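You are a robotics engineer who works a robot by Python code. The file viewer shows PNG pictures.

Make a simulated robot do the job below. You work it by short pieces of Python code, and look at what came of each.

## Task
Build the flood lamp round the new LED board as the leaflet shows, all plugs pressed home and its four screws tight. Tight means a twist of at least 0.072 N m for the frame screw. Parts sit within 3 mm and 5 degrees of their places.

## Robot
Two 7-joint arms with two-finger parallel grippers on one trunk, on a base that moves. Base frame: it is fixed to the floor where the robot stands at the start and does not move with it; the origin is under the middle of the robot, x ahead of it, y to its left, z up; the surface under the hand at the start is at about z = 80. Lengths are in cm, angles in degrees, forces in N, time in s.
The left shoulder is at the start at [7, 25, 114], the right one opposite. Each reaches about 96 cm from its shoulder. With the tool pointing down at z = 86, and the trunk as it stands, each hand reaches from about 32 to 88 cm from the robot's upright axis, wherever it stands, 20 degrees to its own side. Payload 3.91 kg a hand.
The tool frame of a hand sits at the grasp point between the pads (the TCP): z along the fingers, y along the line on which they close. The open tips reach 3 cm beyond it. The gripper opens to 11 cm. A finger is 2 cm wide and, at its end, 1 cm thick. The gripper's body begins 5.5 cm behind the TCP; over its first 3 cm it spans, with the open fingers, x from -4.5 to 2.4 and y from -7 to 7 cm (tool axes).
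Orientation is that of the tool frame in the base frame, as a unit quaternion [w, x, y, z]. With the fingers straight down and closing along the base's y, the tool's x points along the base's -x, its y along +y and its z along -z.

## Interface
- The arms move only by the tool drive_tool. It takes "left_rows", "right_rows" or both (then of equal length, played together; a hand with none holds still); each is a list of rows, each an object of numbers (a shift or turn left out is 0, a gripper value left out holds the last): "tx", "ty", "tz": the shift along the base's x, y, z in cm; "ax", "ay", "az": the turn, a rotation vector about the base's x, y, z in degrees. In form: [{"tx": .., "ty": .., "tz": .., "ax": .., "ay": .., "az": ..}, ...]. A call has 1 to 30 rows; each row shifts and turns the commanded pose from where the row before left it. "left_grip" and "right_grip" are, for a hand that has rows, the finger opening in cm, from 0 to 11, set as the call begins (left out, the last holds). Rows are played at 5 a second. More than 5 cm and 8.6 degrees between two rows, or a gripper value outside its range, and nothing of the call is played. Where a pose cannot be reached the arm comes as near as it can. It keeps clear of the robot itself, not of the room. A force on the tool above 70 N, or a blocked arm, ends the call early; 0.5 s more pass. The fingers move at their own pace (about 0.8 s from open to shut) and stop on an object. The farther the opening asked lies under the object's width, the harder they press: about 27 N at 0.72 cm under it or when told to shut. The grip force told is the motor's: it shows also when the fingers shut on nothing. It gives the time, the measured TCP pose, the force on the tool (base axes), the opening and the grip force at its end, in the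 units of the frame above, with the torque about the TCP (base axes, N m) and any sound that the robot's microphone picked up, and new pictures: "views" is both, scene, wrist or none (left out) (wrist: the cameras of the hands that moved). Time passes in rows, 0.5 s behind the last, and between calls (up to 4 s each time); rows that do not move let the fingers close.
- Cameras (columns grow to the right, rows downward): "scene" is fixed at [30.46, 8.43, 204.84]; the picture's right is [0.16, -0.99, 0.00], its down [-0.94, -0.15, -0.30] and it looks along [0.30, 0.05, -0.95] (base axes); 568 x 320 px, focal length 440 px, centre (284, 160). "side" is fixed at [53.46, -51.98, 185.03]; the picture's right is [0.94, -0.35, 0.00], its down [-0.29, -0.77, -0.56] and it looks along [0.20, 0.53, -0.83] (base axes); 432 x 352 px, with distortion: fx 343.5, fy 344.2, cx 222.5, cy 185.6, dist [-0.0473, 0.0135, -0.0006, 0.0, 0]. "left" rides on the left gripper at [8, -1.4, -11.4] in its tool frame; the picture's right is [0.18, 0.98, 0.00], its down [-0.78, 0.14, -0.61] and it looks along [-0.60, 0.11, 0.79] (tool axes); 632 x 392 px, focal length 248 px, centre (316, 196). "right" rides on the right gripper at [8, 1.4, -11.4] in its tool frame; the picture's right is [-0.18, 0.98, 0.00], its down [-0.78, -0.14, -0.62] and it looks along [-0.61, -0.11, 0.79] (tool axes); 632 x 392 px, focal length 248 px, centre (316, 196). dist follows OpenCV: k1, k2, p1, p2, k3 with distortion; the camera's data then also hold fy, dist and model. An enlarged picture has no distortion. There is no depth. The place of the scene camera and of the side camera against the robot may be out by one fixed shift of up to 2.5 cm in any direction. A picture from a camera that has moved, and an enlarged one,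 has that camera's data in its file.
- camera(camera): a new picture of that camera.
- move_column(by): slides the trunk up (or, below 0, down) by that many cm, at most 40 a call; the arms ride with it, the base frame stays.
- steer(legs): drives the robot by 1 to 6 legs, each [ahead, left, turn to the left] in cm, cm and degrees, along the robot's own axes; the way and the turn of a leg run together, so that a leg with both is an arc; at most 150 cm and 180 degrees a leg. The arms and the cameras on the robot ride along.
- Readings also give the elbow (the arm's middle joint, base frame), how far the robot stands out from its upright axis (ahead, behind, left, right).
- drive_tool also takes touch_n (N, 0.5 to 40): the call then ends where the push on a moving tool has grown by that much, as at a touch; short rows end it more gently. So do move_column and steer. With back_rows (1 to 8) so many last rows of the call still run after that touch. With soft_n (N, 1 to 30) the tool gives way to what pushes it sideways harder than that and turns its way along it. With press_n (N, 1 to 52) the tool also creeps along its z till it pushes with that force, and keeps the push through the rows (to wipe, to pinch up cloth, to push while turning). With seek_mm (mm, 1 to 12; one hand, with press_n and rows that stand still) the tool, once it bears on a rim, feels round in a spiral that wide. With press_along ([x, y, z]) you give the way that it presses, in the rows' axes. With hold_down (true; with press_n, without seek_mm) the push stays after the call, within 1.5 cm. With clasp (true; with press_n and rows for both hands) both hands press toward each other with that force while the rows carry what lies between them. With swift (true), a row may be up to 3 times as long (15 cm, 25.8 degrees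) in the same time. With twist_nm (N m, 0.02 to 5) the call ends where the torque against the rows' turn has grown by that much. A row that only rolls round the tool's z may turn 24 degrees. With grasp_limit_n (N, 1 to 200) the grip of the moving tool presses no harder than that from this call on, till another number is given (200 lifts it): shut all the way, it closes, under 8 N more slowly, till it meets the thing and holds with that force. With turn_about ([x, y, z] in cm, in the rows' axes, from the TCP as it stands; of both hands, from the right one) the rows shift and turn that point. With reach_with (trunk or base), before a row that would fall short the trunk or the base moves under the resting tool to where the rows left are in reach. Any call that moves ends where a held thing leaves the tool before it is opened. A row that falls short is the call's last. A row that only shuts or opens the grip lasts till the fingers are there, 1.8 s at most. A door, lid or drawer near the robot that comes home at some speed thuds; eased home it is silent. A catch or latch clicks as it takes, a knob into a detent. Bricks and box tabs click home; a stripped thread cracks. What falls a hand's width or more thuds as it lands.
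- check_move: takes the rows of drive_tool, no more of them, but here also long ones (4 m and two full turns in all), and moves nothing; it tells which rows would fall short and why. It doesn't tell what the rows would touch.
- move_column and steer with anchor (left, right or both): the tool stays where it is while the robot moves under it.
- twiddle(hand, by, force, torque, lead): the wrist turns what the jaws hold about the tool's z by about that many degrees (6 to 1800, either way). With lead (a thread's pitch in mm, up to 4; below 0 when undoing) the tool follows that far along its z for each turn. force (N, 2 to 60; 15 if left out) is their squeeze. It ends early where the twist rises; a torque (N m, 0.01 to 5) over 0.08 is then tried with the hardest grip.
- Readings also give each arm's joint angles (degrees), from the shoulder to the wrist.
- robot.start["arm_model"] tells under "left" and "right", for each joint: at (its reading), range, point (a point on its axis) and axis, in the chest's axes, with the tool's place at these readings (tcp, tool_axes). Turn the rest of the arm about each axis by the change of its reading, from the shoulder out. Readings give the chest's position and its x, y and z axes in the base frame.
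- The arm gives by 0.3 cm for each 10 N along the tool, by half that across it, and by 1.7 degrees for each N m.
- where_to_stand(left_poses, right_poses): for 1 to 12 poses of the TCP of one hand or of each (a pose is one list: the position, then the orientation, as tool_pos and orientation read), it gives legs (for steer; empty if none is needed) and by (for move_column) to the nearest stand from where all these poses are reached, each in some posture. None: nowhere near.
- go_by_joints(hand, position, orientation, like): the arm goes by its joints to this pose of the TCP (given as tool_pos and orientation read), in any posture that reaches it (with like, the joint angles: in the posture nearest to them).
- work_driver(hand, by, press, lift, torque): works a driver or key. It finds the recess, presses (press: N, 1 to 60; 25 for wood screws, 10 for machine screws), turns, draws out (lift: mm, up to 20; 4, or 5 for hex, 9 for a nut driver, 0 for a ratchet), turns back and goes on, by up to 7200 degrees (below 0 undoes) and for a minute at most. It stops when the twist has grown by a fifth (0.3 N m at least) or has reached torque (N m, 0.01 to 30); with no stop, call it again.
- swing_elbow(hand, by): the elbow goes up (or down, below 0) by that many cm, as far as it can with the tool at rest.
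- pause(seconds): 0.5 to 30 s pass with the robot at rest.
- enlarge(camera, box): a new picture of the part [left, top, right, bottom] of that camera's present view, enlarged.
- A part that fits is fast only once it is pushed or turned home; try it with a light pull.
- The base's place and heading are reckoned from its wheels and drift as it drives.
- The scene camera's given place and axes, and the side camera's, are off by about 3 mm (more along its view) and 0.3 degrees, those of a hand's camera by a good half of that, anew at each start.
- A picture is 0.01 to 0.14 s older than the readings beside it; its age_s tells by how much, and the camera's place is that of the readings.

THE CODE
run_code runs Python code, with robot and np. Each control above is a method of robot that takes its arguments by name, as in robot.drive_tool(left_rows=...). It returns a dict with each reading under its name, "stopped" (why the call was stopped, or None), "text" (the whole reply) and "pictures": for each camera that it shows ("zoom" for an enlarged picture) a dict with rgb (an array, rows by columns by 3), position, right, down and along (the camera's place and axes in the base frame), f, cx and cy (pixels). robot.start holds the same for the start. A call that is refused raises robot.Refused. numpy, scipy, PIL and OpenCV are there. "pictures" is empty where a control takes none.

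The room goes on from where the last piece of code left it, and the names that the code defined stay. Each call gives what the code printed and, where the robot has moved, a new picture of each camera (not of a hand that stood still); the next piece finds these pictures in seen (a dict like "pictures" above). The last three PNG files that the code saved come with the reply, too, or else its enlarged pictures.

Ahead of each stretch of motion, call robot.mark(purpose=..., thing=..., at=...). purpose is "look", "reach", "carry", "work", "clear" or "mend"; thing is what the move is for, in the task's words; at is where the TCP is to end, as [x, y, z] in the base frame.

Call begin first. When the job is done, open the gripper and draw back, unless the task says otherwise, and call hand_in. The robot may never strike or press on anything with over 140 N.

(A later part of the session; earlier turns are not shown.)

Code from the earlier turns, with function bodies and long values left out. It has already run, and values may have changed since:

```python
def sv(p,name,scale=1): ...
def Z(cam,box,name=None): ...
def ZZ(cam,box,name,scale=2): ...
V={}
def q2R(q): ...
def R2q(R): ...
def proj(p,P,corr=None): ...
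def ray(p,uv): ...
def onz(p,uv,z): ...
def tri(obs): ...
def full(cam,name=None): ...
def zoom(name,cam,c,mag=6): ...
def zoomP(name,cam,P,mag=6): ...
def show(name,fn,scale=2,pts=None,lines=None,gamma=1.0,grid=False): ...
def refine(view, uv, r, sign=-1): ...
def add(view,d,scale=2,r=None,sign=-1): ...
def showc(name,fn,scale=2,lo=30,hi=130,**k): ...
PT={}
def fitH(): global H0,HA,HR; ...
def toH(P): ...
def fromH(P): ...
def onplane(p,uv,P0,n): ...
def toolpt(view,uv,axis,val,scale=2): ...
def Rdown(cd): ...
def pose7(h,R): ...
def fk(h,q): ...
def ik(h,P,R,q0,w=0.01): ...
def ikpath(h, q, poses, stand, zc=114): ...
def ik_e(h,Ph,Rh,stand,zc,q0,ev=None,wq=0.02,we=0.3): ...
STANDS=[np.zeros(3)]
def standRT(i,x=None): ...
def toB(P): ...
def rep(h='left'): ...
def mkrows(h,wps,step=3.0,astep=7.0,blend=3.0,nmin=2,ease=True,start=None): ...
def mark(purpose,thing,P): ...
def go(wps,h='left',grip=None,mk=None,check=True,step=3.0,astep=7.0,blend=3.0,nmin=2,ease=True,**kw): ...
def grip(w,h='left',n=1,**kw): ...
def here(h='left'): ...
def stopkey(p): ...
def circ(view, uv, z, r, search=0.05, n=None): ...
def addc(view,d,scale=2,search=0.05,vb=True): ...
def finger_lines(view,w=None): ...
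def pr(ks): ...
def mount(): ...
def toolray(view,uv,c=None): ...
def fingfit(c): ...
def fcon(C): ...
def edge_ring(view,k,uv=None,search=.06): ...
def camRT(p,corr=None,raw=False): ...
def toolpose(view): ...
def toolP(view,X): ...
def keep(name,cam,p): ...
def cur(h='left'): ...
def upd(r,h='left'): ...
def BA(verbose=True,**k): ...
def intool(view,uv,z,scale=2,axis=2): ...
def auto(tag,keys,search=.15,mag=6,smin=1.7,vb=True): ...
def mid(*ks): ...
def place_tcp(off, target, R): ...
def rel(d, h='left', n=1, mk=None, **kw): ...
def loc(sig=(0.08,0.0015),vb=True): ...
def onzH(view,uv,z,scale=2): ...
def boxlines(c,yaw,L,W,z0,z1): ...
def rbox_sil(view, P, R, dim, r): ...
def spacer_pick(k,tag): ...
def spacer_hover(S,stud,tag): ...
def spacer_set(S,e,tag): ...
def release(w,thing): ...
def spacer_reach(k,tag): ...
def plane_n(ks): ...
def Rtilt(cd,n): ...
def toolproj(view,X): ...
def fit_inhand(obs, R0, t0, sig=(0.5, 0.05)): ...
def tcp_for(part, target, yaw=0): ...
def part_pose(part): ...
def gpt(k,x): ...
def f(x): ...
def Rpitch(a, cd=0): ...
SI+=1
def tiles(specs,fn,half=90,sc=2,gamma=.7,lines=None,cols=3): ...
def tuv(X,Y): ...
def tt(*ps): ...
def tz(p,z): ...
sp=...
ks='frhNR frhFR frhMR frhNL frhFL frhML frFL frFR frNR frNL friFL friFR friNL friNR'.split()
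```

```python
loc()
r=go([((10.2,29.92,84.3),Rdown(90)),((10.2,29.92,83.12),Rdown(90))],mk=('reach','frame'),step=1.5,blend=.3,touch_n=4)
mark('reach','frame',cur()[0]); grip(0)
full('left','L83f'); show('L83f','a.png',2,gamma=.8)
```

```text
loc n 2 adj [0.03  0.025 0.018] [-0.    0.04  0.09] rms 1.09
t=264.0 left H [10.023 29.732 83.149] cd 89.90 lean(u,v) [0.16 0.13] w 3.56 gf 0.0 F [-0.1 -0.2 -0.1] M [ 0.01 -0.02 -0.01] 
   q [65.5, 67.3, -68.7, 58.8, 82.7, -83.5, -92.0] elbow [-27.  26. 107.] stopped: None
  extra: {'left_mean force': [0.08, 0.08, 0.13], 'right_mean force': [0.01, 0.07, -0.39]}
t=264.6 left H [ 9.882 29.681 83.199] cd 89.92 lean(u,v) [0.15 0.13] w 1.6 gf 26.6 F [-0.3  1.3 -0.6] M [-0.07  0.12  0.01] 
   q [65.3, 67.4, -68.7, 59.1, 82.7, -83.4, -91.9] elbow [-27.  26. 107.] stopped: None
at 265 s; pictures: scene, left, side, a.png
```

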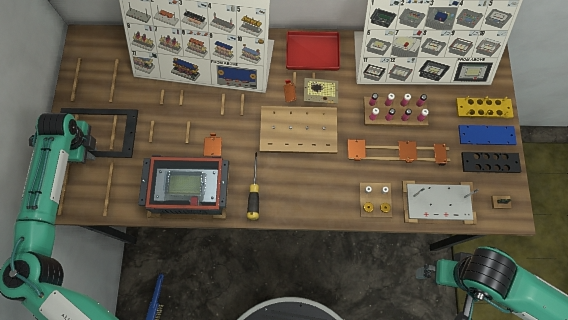

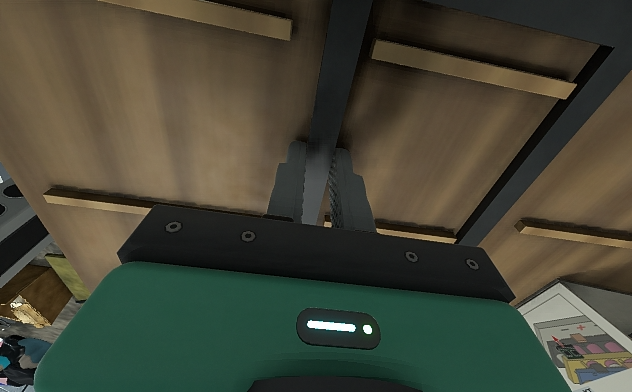

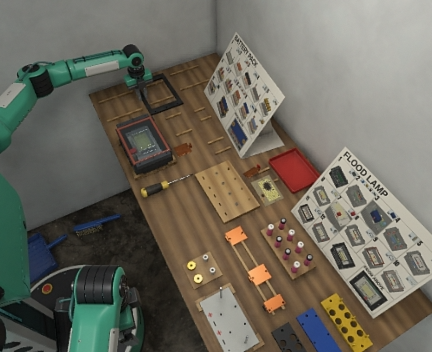

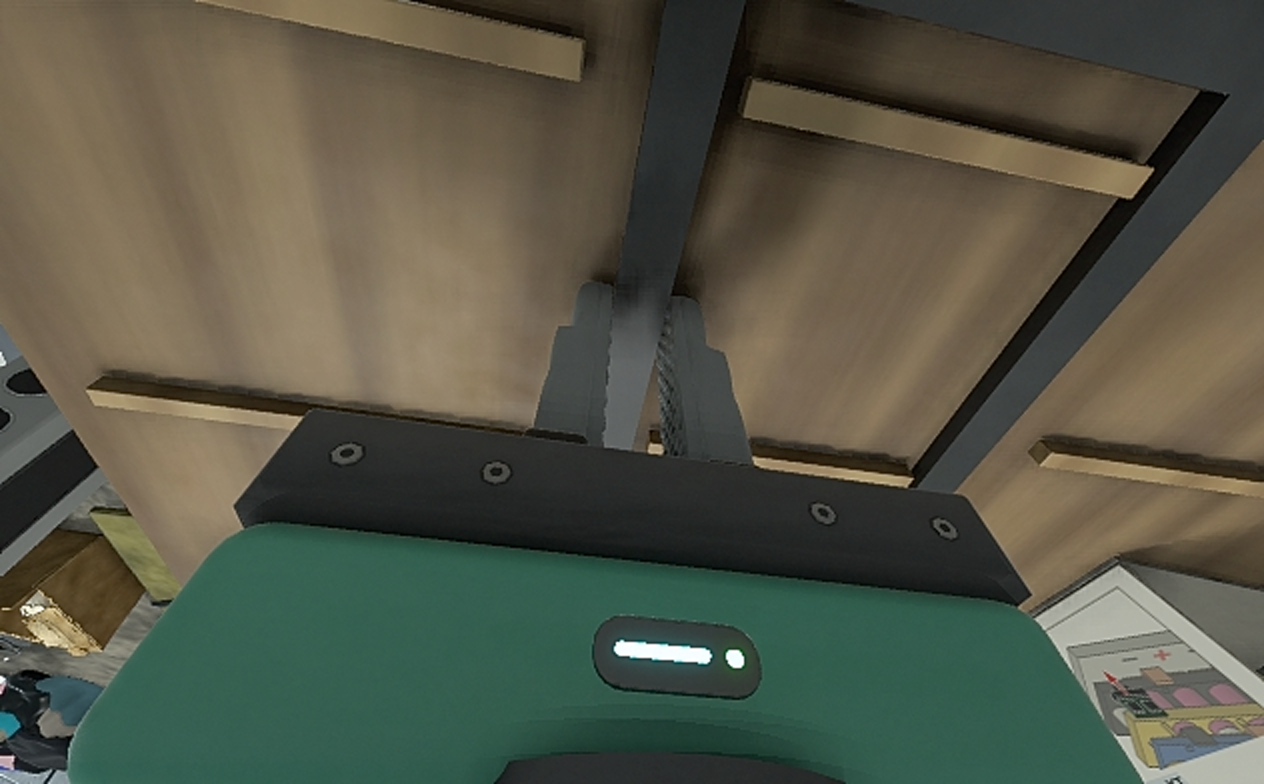

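```python
r=rel([(0,0,0.6),(0,0,2.0)],n=[2,3],mk=('carry','frame'))
full('left','L84f'); show('L84f','a.png',2,gamma=.8)
zoomP('D84','side',fromH((17,30,83)),6); show('D84','b.png',2.5,gamma=.7)
zoomP('S84','scene',fromH((17,28,83)),5); show('S84','c.png',2,gamma=.7)
```

```text
t=266.6 left H [10.089 29.852 85.818] cd 89.97 lean(u,v) [-0.14  0.09] w 1.6 gf 27.3 F [ 0.8 -0.1 -1.9] M [-0.    0.12 -0.03] 
   q [67.5, 67.9, -67.8, 59.7, 82.1, -86.8, -91.8] elbow [-27.  27. 107.] stopped: None
at 267 s; pictures: scene, left, side, a.png, b.png, c.png
```

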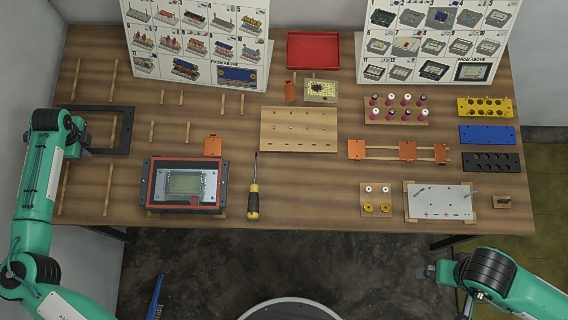

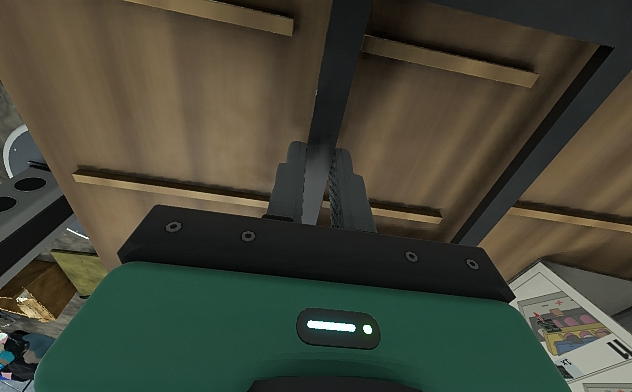

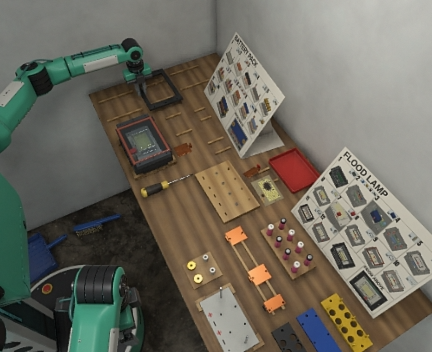

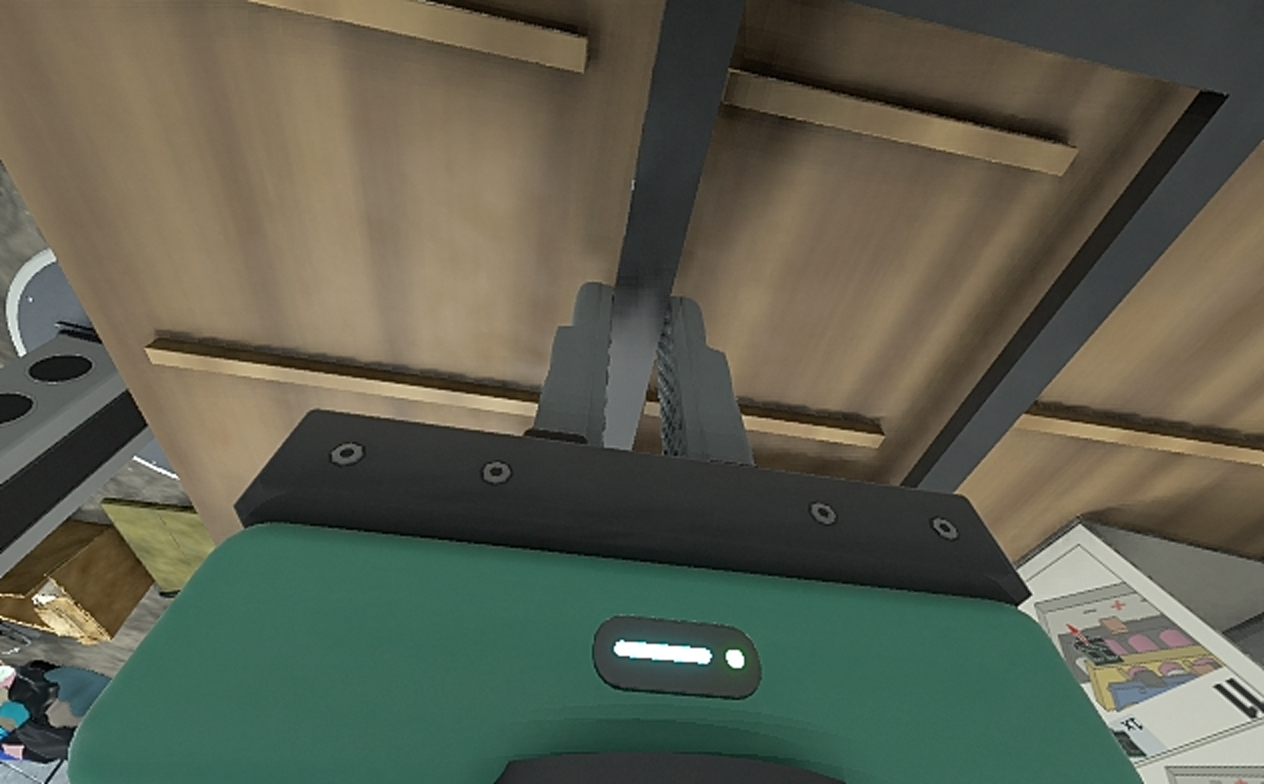

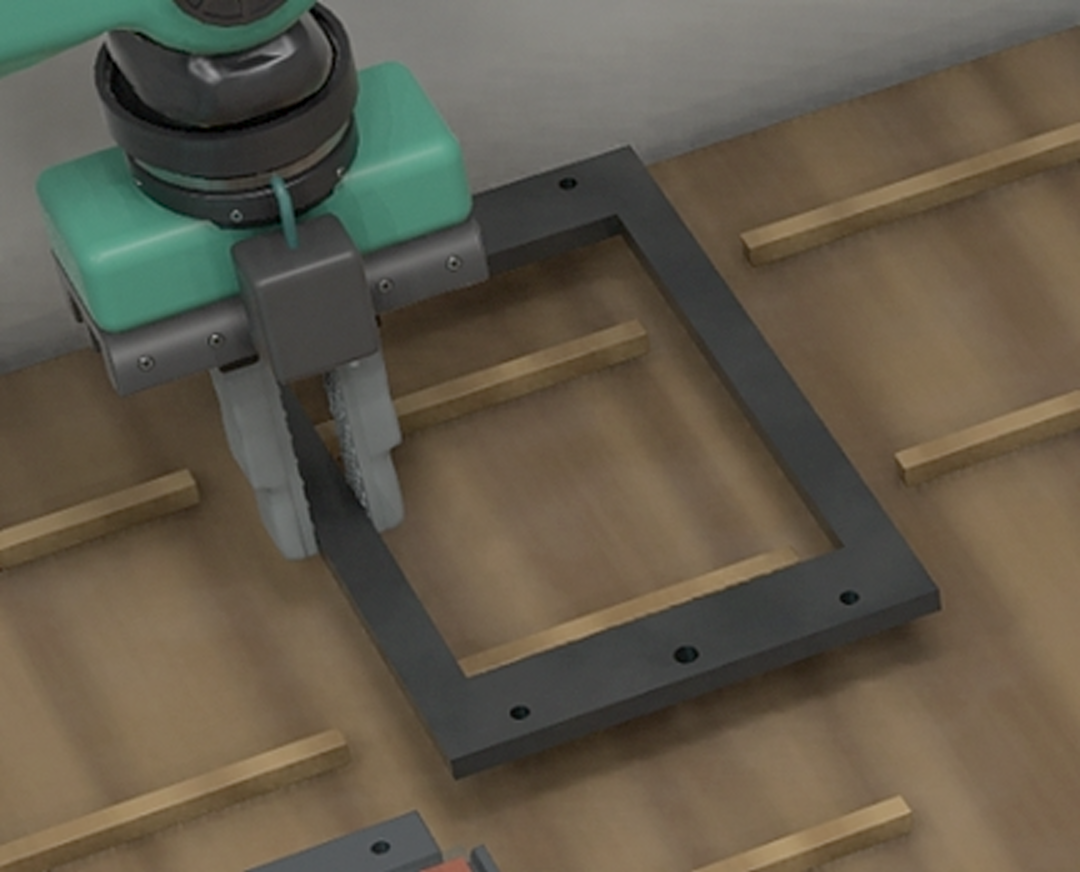

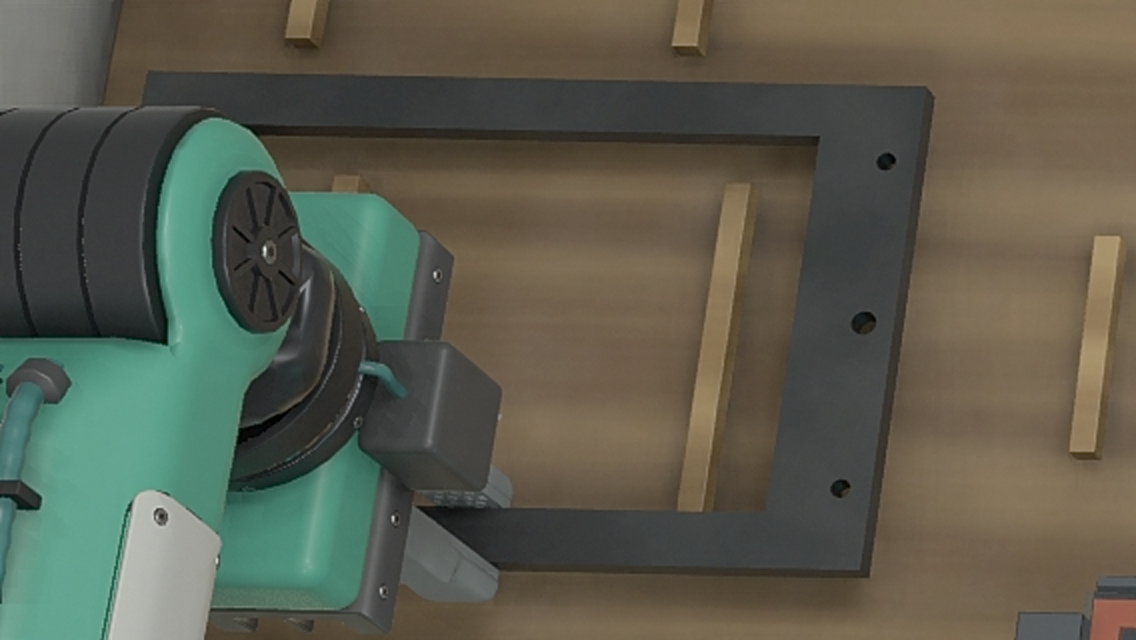

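```python
hh={}
for k,a,b in [('NR',(840,488),(520,712)),('MR',(863,322),(686,654)),('FR',(886,161),(849,597))]:
    P,e=tri([('S84',np.array(a)/2),('D84',np.array(b)/2.5)]); hh[k]=toH(P); print(k,hh[k].round(2),e.round(2))
print('FL',onzH('D84',(568,183),hh['FR'][2],2.5).round(2))
cen=np.mean(list(hh.values()),0)+[0,10.92,0]; off=cen-here(); print(cen,off)
T=np.array([0.0,0,0])-off; T[2]=92.6; print(T)
r=go([((9,28.5,93.8),Rdown(90)),((T[0],T[1],94.5),Rdown(90.05)),(T,Rdown(90.05))],mk=('carry','frame'),step=2.2,blend=[3,1.0,1])
zoomP('S85','scene',fromH((0,0,89)),4); zoomP('D85','side',fromH((0,0,89)),5)
show('S85','a.png',2,gamma=.7); show('D85','b.png',2.5,gamma=.7)
```

```text
NR [11.78 19.08 83.34] [0. 0.]
MR [16.99 19.08 83.33] [0.01 0.01]
FR [22.17 19.07 83.32] [0. 0.]
FL [22.16 40.82 83.32]
[16.979 29.998 83.332] [ 6.89   0.145 -2.487]
[-6.89  -0.145 92.6  ]
t=272.0 left H [-6.63  -0.217 92.639] cd 89.96 lean(u,v) [0.32 0.29] w 1.6 gf 27.0 F [-0.6 -0.5 -1.9] M [0.02 0.16 0.  ] 
   q [64.9, 73.3, -65.5, 121.3, 83.7, -93.9, -35.9] elbow [-30.  28. 109.] stopped: None
at 272 s; pictures: scene, left, side, a.png, b.png
```

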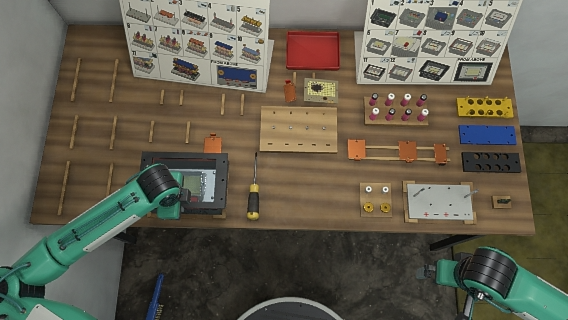

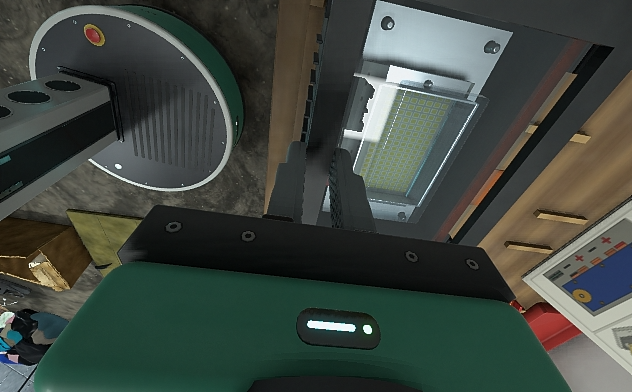

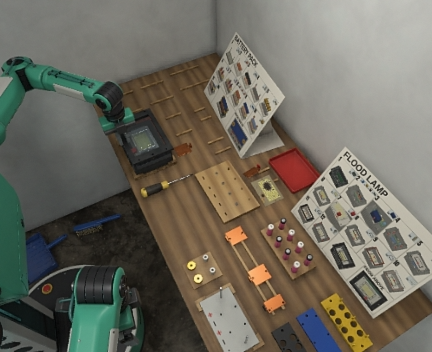

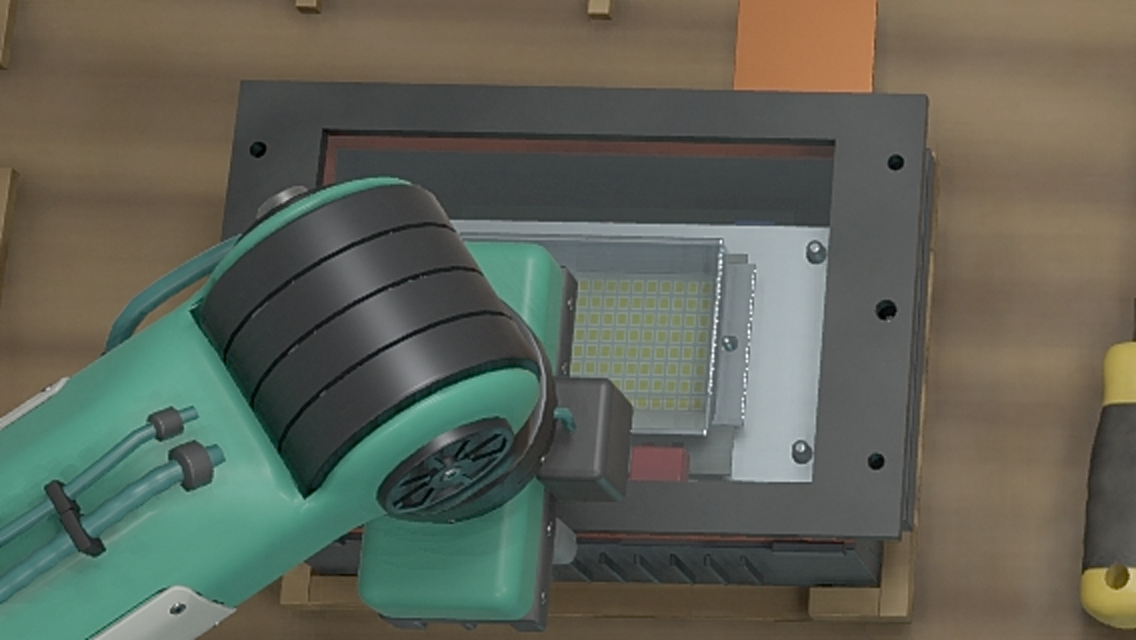

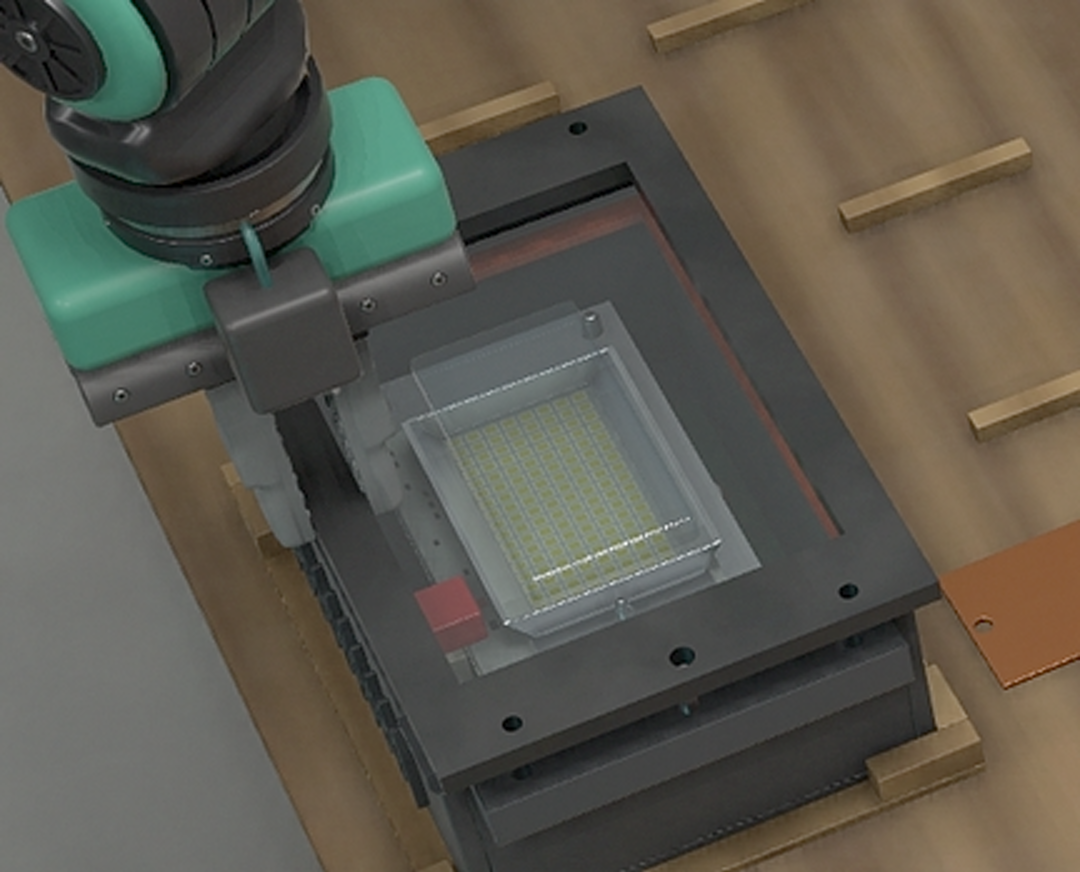

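```python
def hole2(tag,Ph,r,views=None,search=.3):
    ob=[]
    for i,cam in enumerate(('scene','side')):
        if views is None: nm=f'{tag}_{cam}'; zoomP(nm,cam,fromH(Ph),7)
        else: nm=views[i]
        u,rr,s=circ(nm,proj(V[nm],fromH(Ph)),Ph[2],r,search); ob.append((nm,u)); print('   ',cam,'r%.2f s%.1f'%(rr,s),end='')
    P,e=tri(ob); print(' ',tag,toH(P).round(3),e.round(3)); return toH(P)
HH={}
HH['NL']=hole2('hNL',(-5.12,10.89,87.98),.255,('S81NL','D81NL'),.12)
HH['NR']=hole2('hNR',(-5.1,-10.9,87.98),.255,('S81NR','D81NR'),.12)
HH['FR']=hole2('hFR',(5.3,-10.87,87.98),.255,('S81FR','D81FR'),.12)
HH['FL']=hole2('hFL',(5.28,10.9,87.98),.255,('S73','D81'),.12)
FH={}
for k,a,b in [('NR',(876,461),(512,723)),('MR',(886,310),(682,657)),('FR',(895,161),(849,591)),('FL',(258,149),(578,128))]:
    P,e=tri([('S85',np.array(a)/2),('D85',np.array(b)/2.5)]); FH[k]=hole2('f85'+k,toH(P),.37 if k=='MR' else .29,search=.1)
```

```text
    scene r0.26 s2.2    side r0.25 s1.9  hNL [-5.127 10.893 87.946] [0.01 0.01]
    scene r0.26 s2.2    side r0.25 s2.2  hNR [ -5.091 -10.894  87.953] [0.011 0.011]
    scene r0.25 s2.6    side r0.25 s2.3  hFR [  5.299 -10.881  87.943] [0.009 0.009]
    scene r0.25 s2.5    side r0.24 s2.1  hFL [ 5.278 10.895 87.948] [0.003 0.003]
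    scene r0.28 s2.8    side r0.28 s2.5  f85NR [ -4.933 -10.974  90.192] [0.001 0.001]
    scene r0.36 s2.6    side r0.36 s2.3  f85MR [  0.269 -10.955  90.217] [0.002 0.002]
    scene r0.28 s2.8    side r0.28 s2.3  f85FR [  5.461 -10.954  90.201] [0.001 0.001]
    scene r0.29 s2.4    side r0.29 s2.1  f85FL [ 5.435 10.861 90.216] [0.002 0.002]
at 272 s; pictures: 1019_zoom.png, 1021_zoom.png, 1023_zoom.png
```

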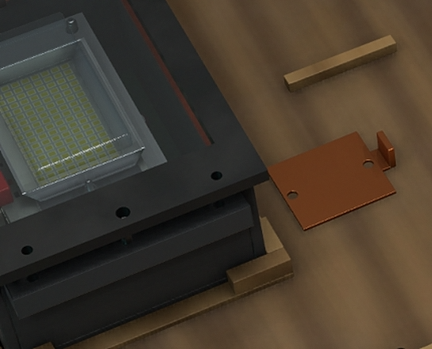

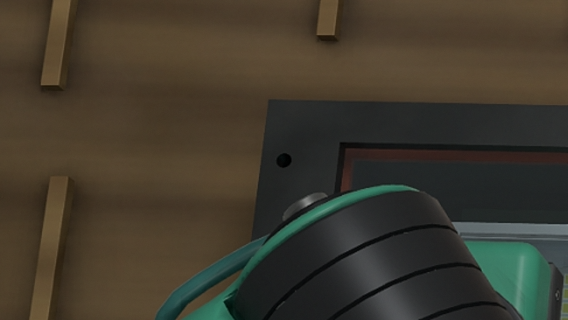

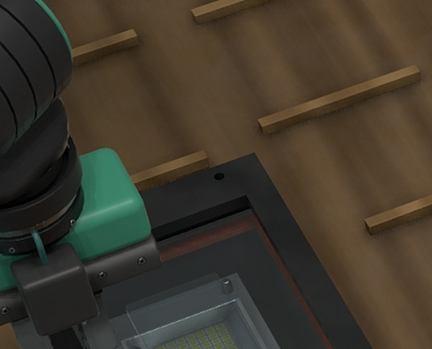

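```python
r=rel([(-0.16,0.055,-0.35),(0,0,-1.0)],n=[2,4],mk=('carry','frame'),touch_n=3)
for k in FH: FH[k]=hole2('f86'+k,np.array([*(HH[k][:2] if k!='MR' else (0.1,-10.89)),FH[k][2]-1.35]),.37 if k=='MR' else .29,search=.2)
for k in('NR','FR','FL'): print(k,(FH[k]-HH[k]).round(3))
zoomP('D86','side',fromH((0,0,89)),5); show('D86','b.png',2.5,gamma=.7)
```

```text
extra: {'stopped in row 5 (left hand)': "the force on the tool changed by as much as was asked; the commanded pose now lies on the row's line, as far along as the tool got"}
t=273.4 left H [-6.979 -0.212 92.014] cd 89.98 lean(u,v) [0.29 0.25] w 1.6 gf 26.6 F [ 0.2 -0.3 -2.6] M [-0.04  0.15  0.  ] 
   q [64.2, 73.5, -65.8, 121.7, 83.1, -93.1, -35.7] elbow [-30.  28. 109.] stopped: stopped in row 5 (left hand): the force on the tool changed by as much as was asked; the commanded pose now lies on the row's line, as far along as the tool got
    scene r0.28 s2.7    side r0.33 s0.8  f86NR [ -5.073 -10.883  88.802] [0.074 0.074]
    scene r0.37 s2.5    side r0.34 s1.0  f86MR [  0.21  -10.842  88.73 ] [0.04 0.04]
    scene r0.28 s2.8    side r0.33 s0.8  f86FR [  5.468 -10.829  88.73 ] [0.022 0.022]
    scene r0.29 s2.4    side r0.25 s0.5  f86FL [ 5.415 11.086 88.884] [0.009 0.009]
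NR [0.018 0.011 0.849]
FR [0.169 0.052 0.787]
FL [0.136 0.191 0.936]
at 273 s; pictures: scene, left, side, b.png
```

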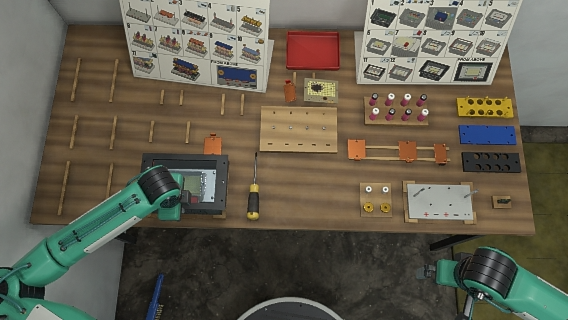

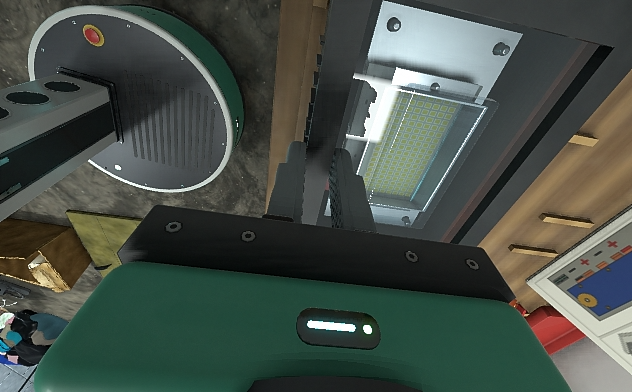

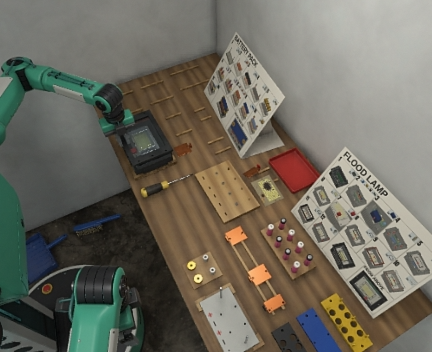

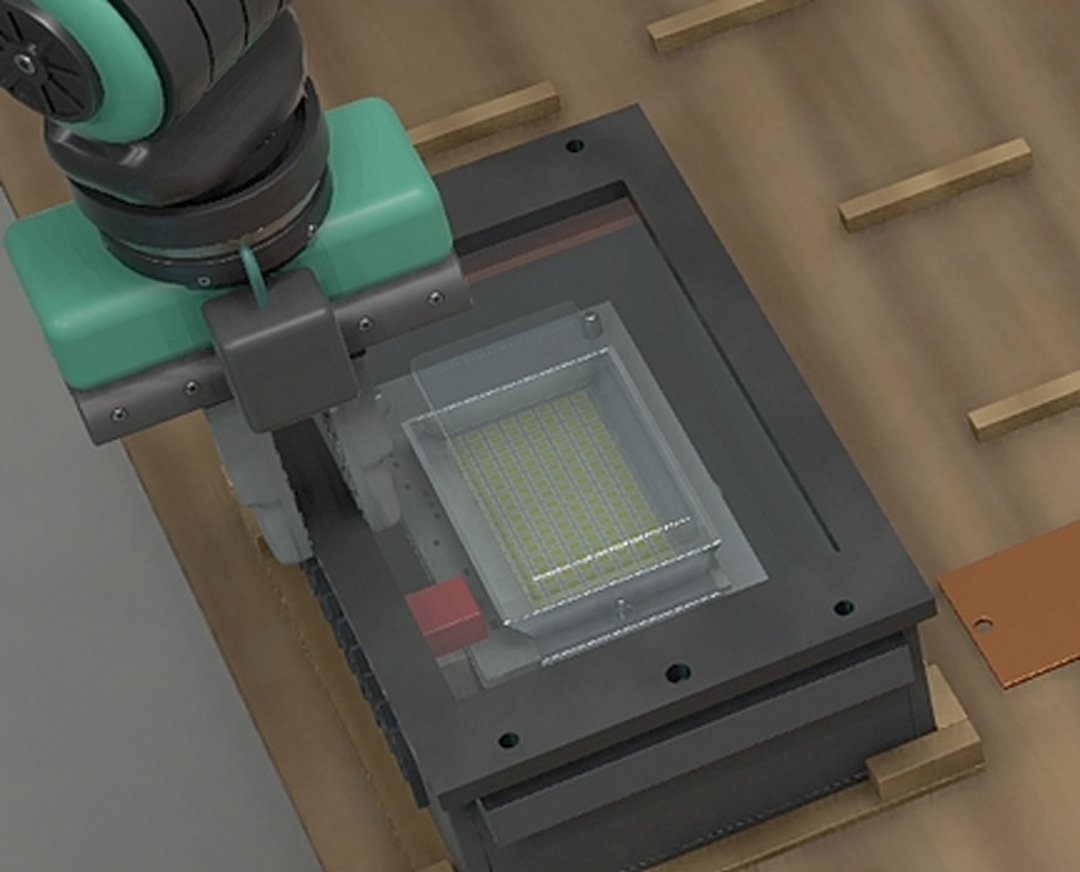

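```python
for k in FH: FH[k]=hole2('f87'+k,np.array([*(HH[k][:2] if k!='MR' else (0.1,-10.89)),89.58]),.37 if k=='MR' else .29,search=.3)
for k in('NR','FR','FL'): print(k,(FH[k]-HH[k]).round(3))
print('pins'); 
for nm in ('S73','S72'):
    for k in ('pL','pR'):
        u,rr,s=circ(nm,proj(V[nm],PT[k]+HR@[.1,0,0]),89.0,.17,.1); print(nm,k,toH(onz(V[nm],u,89.0)).round(2),round(rr,2),round(s,1))
show('f87MR_scene','a.png',2,gamma=.6); show('f87MR_side','b.png',2.5,gamma=.6)
```

```text
scene r0.28 s2.8    side r0.28 s2.4  f87NR [ -5.164 -10.985  89.601] [0.01 0.01]
    scene r0.37 s2.5    side r0.35 s2.2  f87MR [  0.028 -10.968  89.599] [0.002 0.002]
    scene r0.28 s2.8    side r0.28 s2.3  f87FR [  5.234 -10.957  89.586] [0.008 0.008]
    scene r0.29 s2.4    side r0.28 s2.0  f87FL [ 5.197 10.855 89.559] [0.001 0.001]
NR [-0.073 -0.09   1.648]
FR [-0.065 -0.075  1.643]
FL [-0.081 -0.04   1.611]
pins
S73 pL [ 0.07 10.87 89.  ] 0.2 1.9
S73 pR [  0.09 -10.93  89.  ] 0.15 3.6
S72 pL [ 0.05 10.98 89.  ] 0.18 1.6
S72 pR [  0.09 -10.93  89.  ] 0.15 3.6
at 273 s; pictures: a.png, b.png
```

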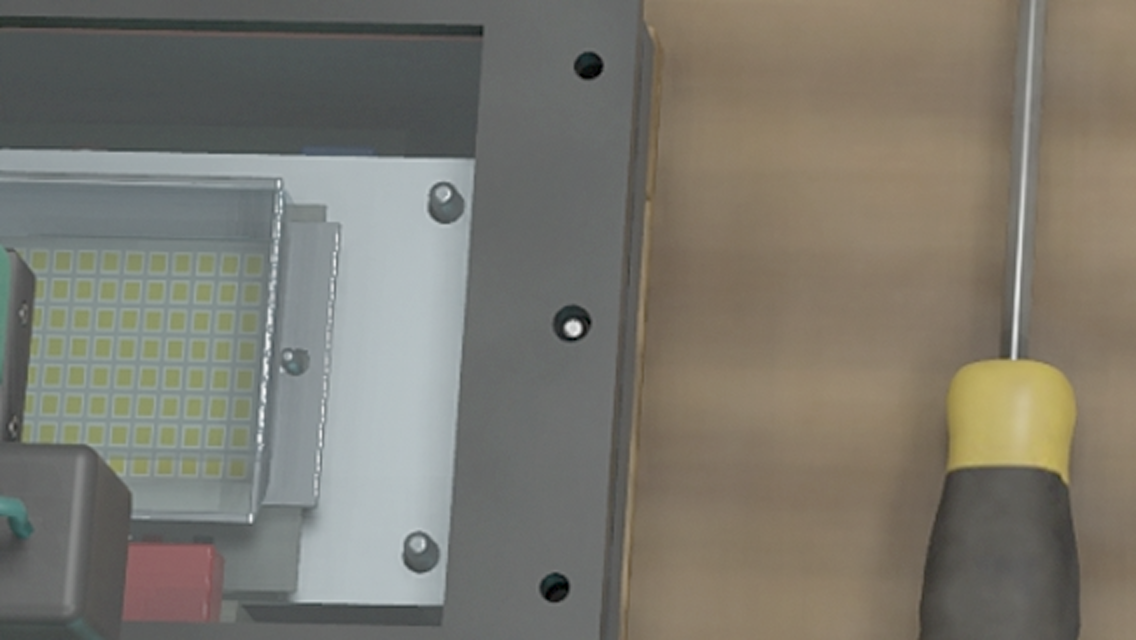

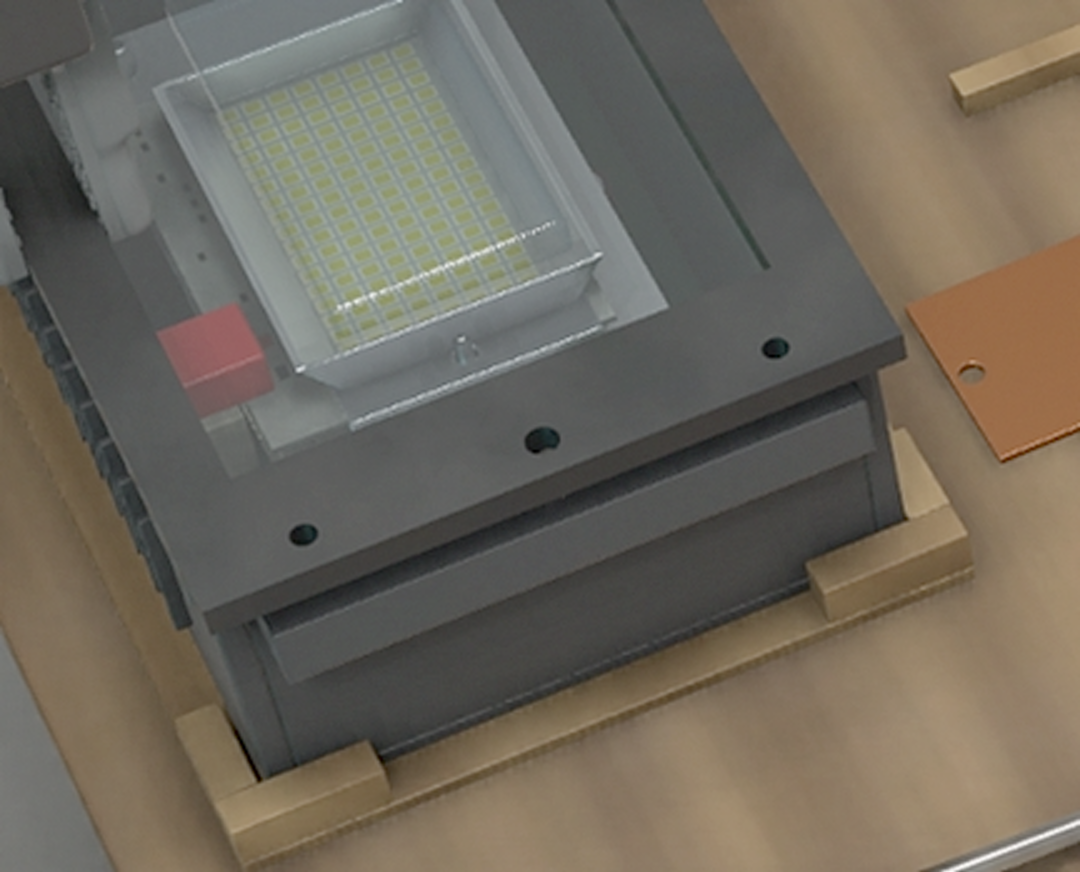

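```python
r=rel([(0.07,0.07,0.03),(0,0,-0.8)],n=[2,4],mk=('carry','frame'),touch_n=4)
def frcheck(tag):
    z=here()[2]-2.42
    for k in FH: FH[k]=hole2(tag+k,np.array([*(HH[k][:2] if k!='MR' else (0.1,-10.89)),z]),.37 if k=='MR' else .29,search=.25)
    for k in('NR','FR','FL'): print(k,(FH[k]-HH[k]).round(3))
frcheck('f88'); show('f88MR_side','b.png',2.5,gamma=.6)
```

```text
t=275.1 left H [-6.842 -0.2   91.36 ] cd 89.96 lean(u,v) [0.19 0.24] w 1.6 gf 26.8 F [-0.5  0.6 -1.3] M [-0.02  0.11  0.06] 
   q [63.4, 73.5, -66.2, 121.4, 82.4, -92.3, -35.9] elbow [-30.  29. 109.] stopped: None
    scene r0.28 s2.7    side r0.28 s2.4  f88NR [ -5.101 -10.896  88.839] [0.008 0.008]
    scene r0.37 s2.4    side r0.33 s1.7  f88MR [  0.133 -10.877  88.74 ] [0.024 0.024]
    scene r0.28 s2.8    side r0.28 s2.4  f88FR [  5.274 -10.884  88.831] [0.011 0.011]
    scene r0.29 s2.3    side r0.29 s2.0  f88FL [ 5.268 10.945 88.775] [0. 0.]
NR [-0.01  -0.002  0.886]
FR [-0.025 -0.003  0.888]
FL [-0.011  0.05   0.827]
at 275 s; pictures: scene, left, side, b.png
```

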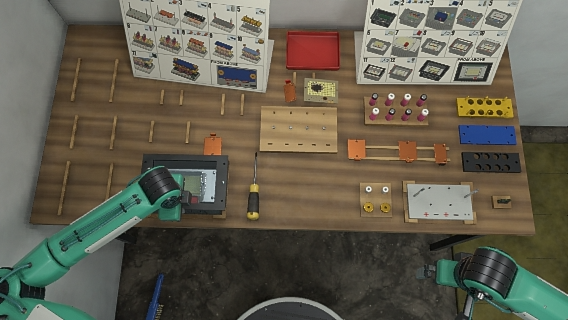

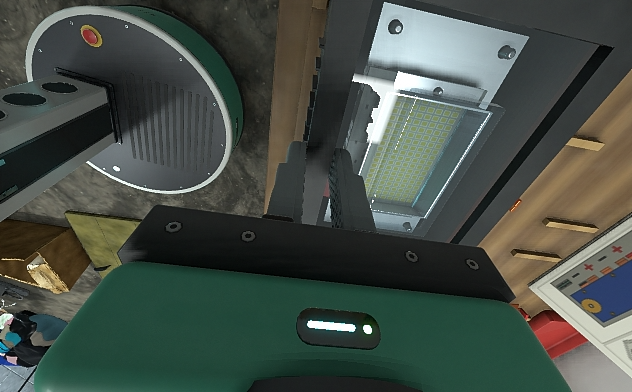

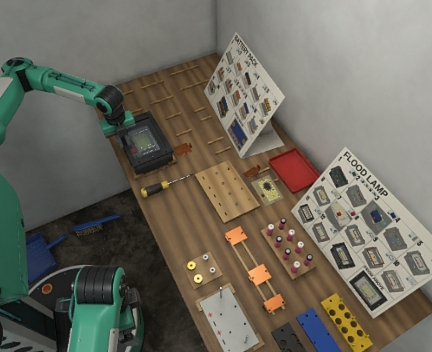

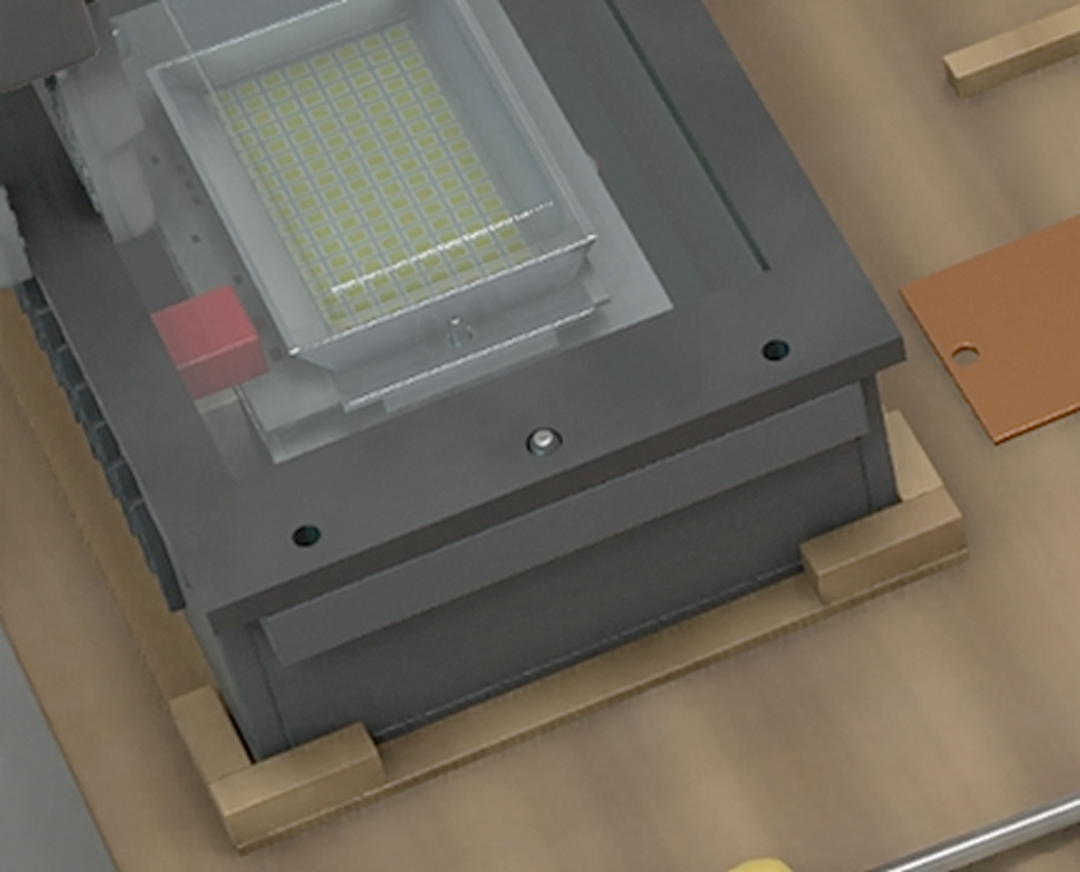

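```python
r=rel([(0.01,-0.015,-0.4)],n=3,mk=('carry','frame'),touch_n=4)
frcheck('f89')
release(2.6,'frame')
frcheck('f90'); show('f90MR_side','b.png',2.5,gamma=.6)
```

```text
extra: {'stopped in row 3 (left hand)': "the force on the tool changed by as much as was asked; the commanded pose now lies on the row's line, as far along as the tool got"}
t=276.3 left H [-6.946 -0.038 91.228] cd 89.96 lean(u,v) [0.32 0.26] w 1.6 gf 26.8 F [-0.1 -0.6 -0.9] M [ 0.01  0.15 -0.02] 
   q [63.3, 73.6, -66.1, 121.5, 82.3, -92.1, -36.0] elbow [-30.  29. 109.] stopped: stopped in row 3 (left hand): the force on the tool changed by as much as was asked; the commanded pose now lies on the row's line, as far along as the tool got
    scene r0.29 s2.7    side r0.28 s2.5  f89NR [ -5.14  -10.829  88.778] [0.012 0.012]
    scene r0.37 s2.2    side r0.31 s2.0  f89MR [  0.006 -10.843  88.902] [0.03 0.03]
    scene r0.28 s2.7    side r0.28 s2.4  f89FR [  5.254 -10.812  88.802] [0.001 0.001]
    scene r0.29 s2.3    side r0.29 s2.0  f89FL [ 5.226 10.972 88.808] [0.004 0.004]
NR [-0.049  0.065  0.826]
FR [-0.045  0.069  0.859]
FL [-0.052  0.077  0.86 ]
  extra: {'left_mean force': [0.54, 0.11, -0.36], 'right_mean force': [-0.19, 0.01, -0.64]}
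t=276.9 left H [-6.944 -0.035 91.238] cd 89.96 lean(u,v) [0.2  0.26] w 2.56 gf 0.1 F [-0.5  0.4  0.3] M [0.   0.02 0.01] 
   q [63.3, 73.6, -66.1, 121.4, 82.4, -92.2, -36.1] elbow [-30.  29. 109.] stopped: None
    scene r0.28 s2.7    side r0.28 s2.5  f90NR [ -5.135 -10.826  88.78 ] [0.015 0.015]
    scene r0.37 s2.2    side r0.31 s2.0  f90MR [ -0.01  -10.848  88.914] [0.042 0.042]
    scene r0.28 s2.7    side r0.28 s2.3  f90FR [  5.243 -10.814  88.8  ] [0.011 0.011]
    scene r0.29 s2.3    side r0.29 s2.0  f90FL [ 5.225 10.971 88.809] [0.004 0.004]
NR [-0.044  0.069  0.828]
FR [-0.056  0.067  0.857]
FL [-0.053  0.076  0.861]
at 277 s; pictures: scene, left, side, b.png
```

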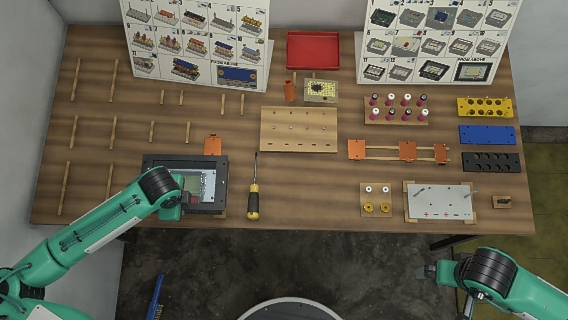

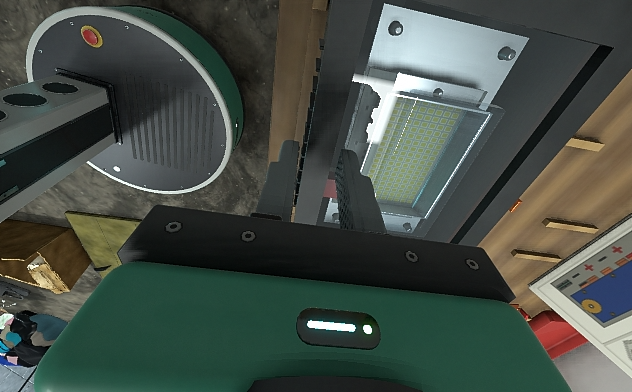

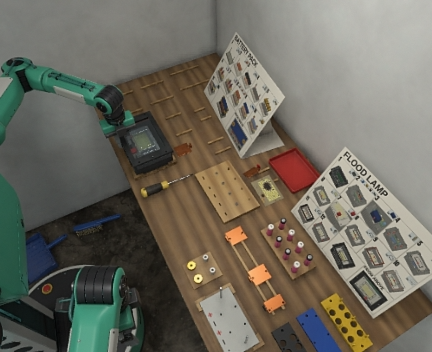

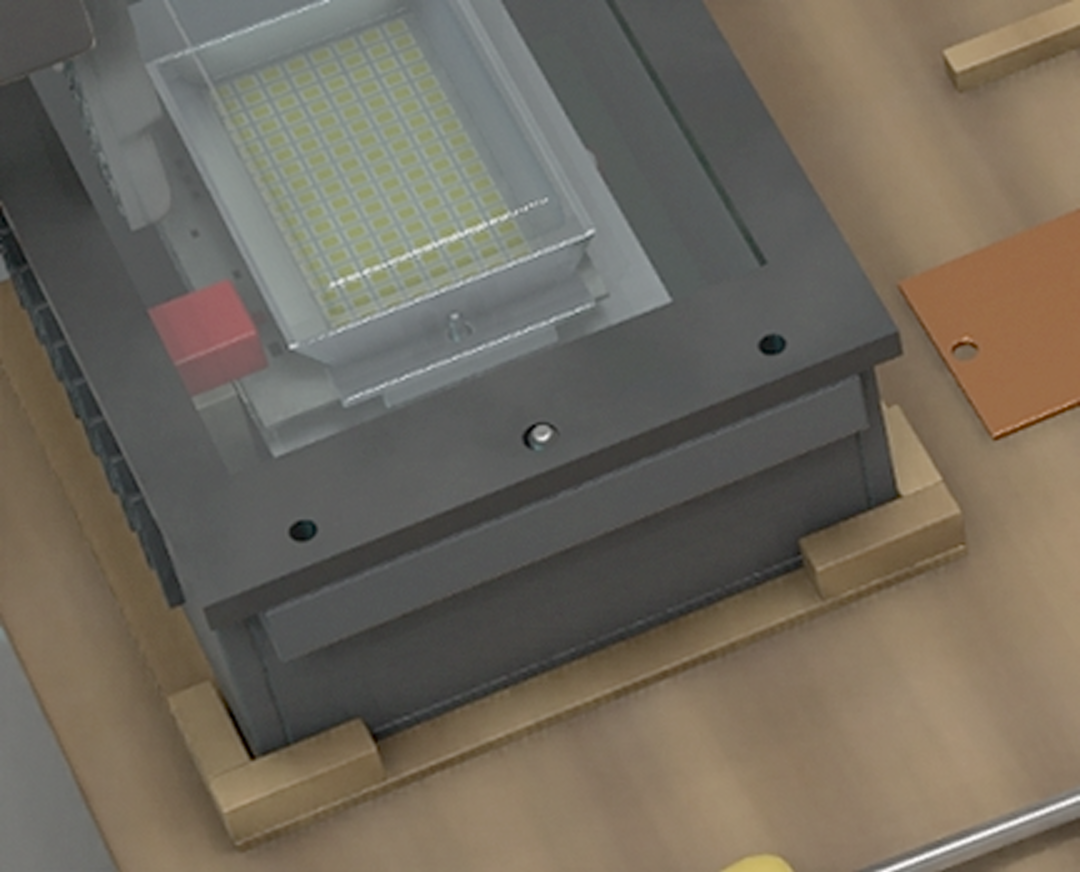

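```python
for k in 'rtNL rtNR rtFL rtFR plFL plNL tFL'.split(): print(k,toH(PT[k]).round(2))
def thick(view,top,bot,z,axis=0):
    a=onzH(view,top,z)
    zs=np.linspace(z-1,z+.2,241); d=[abs(onzH(view,bot,zz)[axis]-a[axis]) for zz in zs]; return a.round(2),round(z-zs[int(np.argmin(d))],2)
print('gasket near inner',thick('L81b',(530,300),(551,305),87.7))
print('gasket far inner',thick('L81a',(690,650),(667,645),87.7))
print('glass near',thick('L81b',(414,580),(430,583),88.12))
print('frame',thick('L84f',(1129,213),(1108,203),83.3))
print('tab top/wall',thick('L81b',(340,300),(386,310),88.1))
zoomP('D90','side',fromH((-2,-11,88)),12); show('D90','a.png',2.5,gamma=.5)
zoomP('S90','scene',fromH((-7,-7,88)),12); show('S90','b.png',2,gamma=.5)
```

```text
rtNL [11.68 14.11 80.05]
rtNR [12.45  8.35 80.11]
rtFL [22.81 15.63 80.04]
rtFR [23.51  9.84 80.15]
plFL [ 15.75 -39.35  82.71]
plNL [ 13.54 -39.37  82.64]
tFL [ 3.57  7.58 85.67]
gasket near inner (array([-6.44,  7.65, 87.7 ]), np.float64(0.42))
gasket far inner (array([ 6.3 ,  8.31, 87.7 ]), np.float64(0.45))
glass near (array([-7.03,  6.17, 88.12]), np.float64(0.3))
frame (array([22.77, 35.88, 83.3 ]), np.float64(0.8))
tab top/wall (array([-7.37,  7.49, 88.1 ]), np.float64(0.78))
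at 277 s; pictures: a.png, b.png
```

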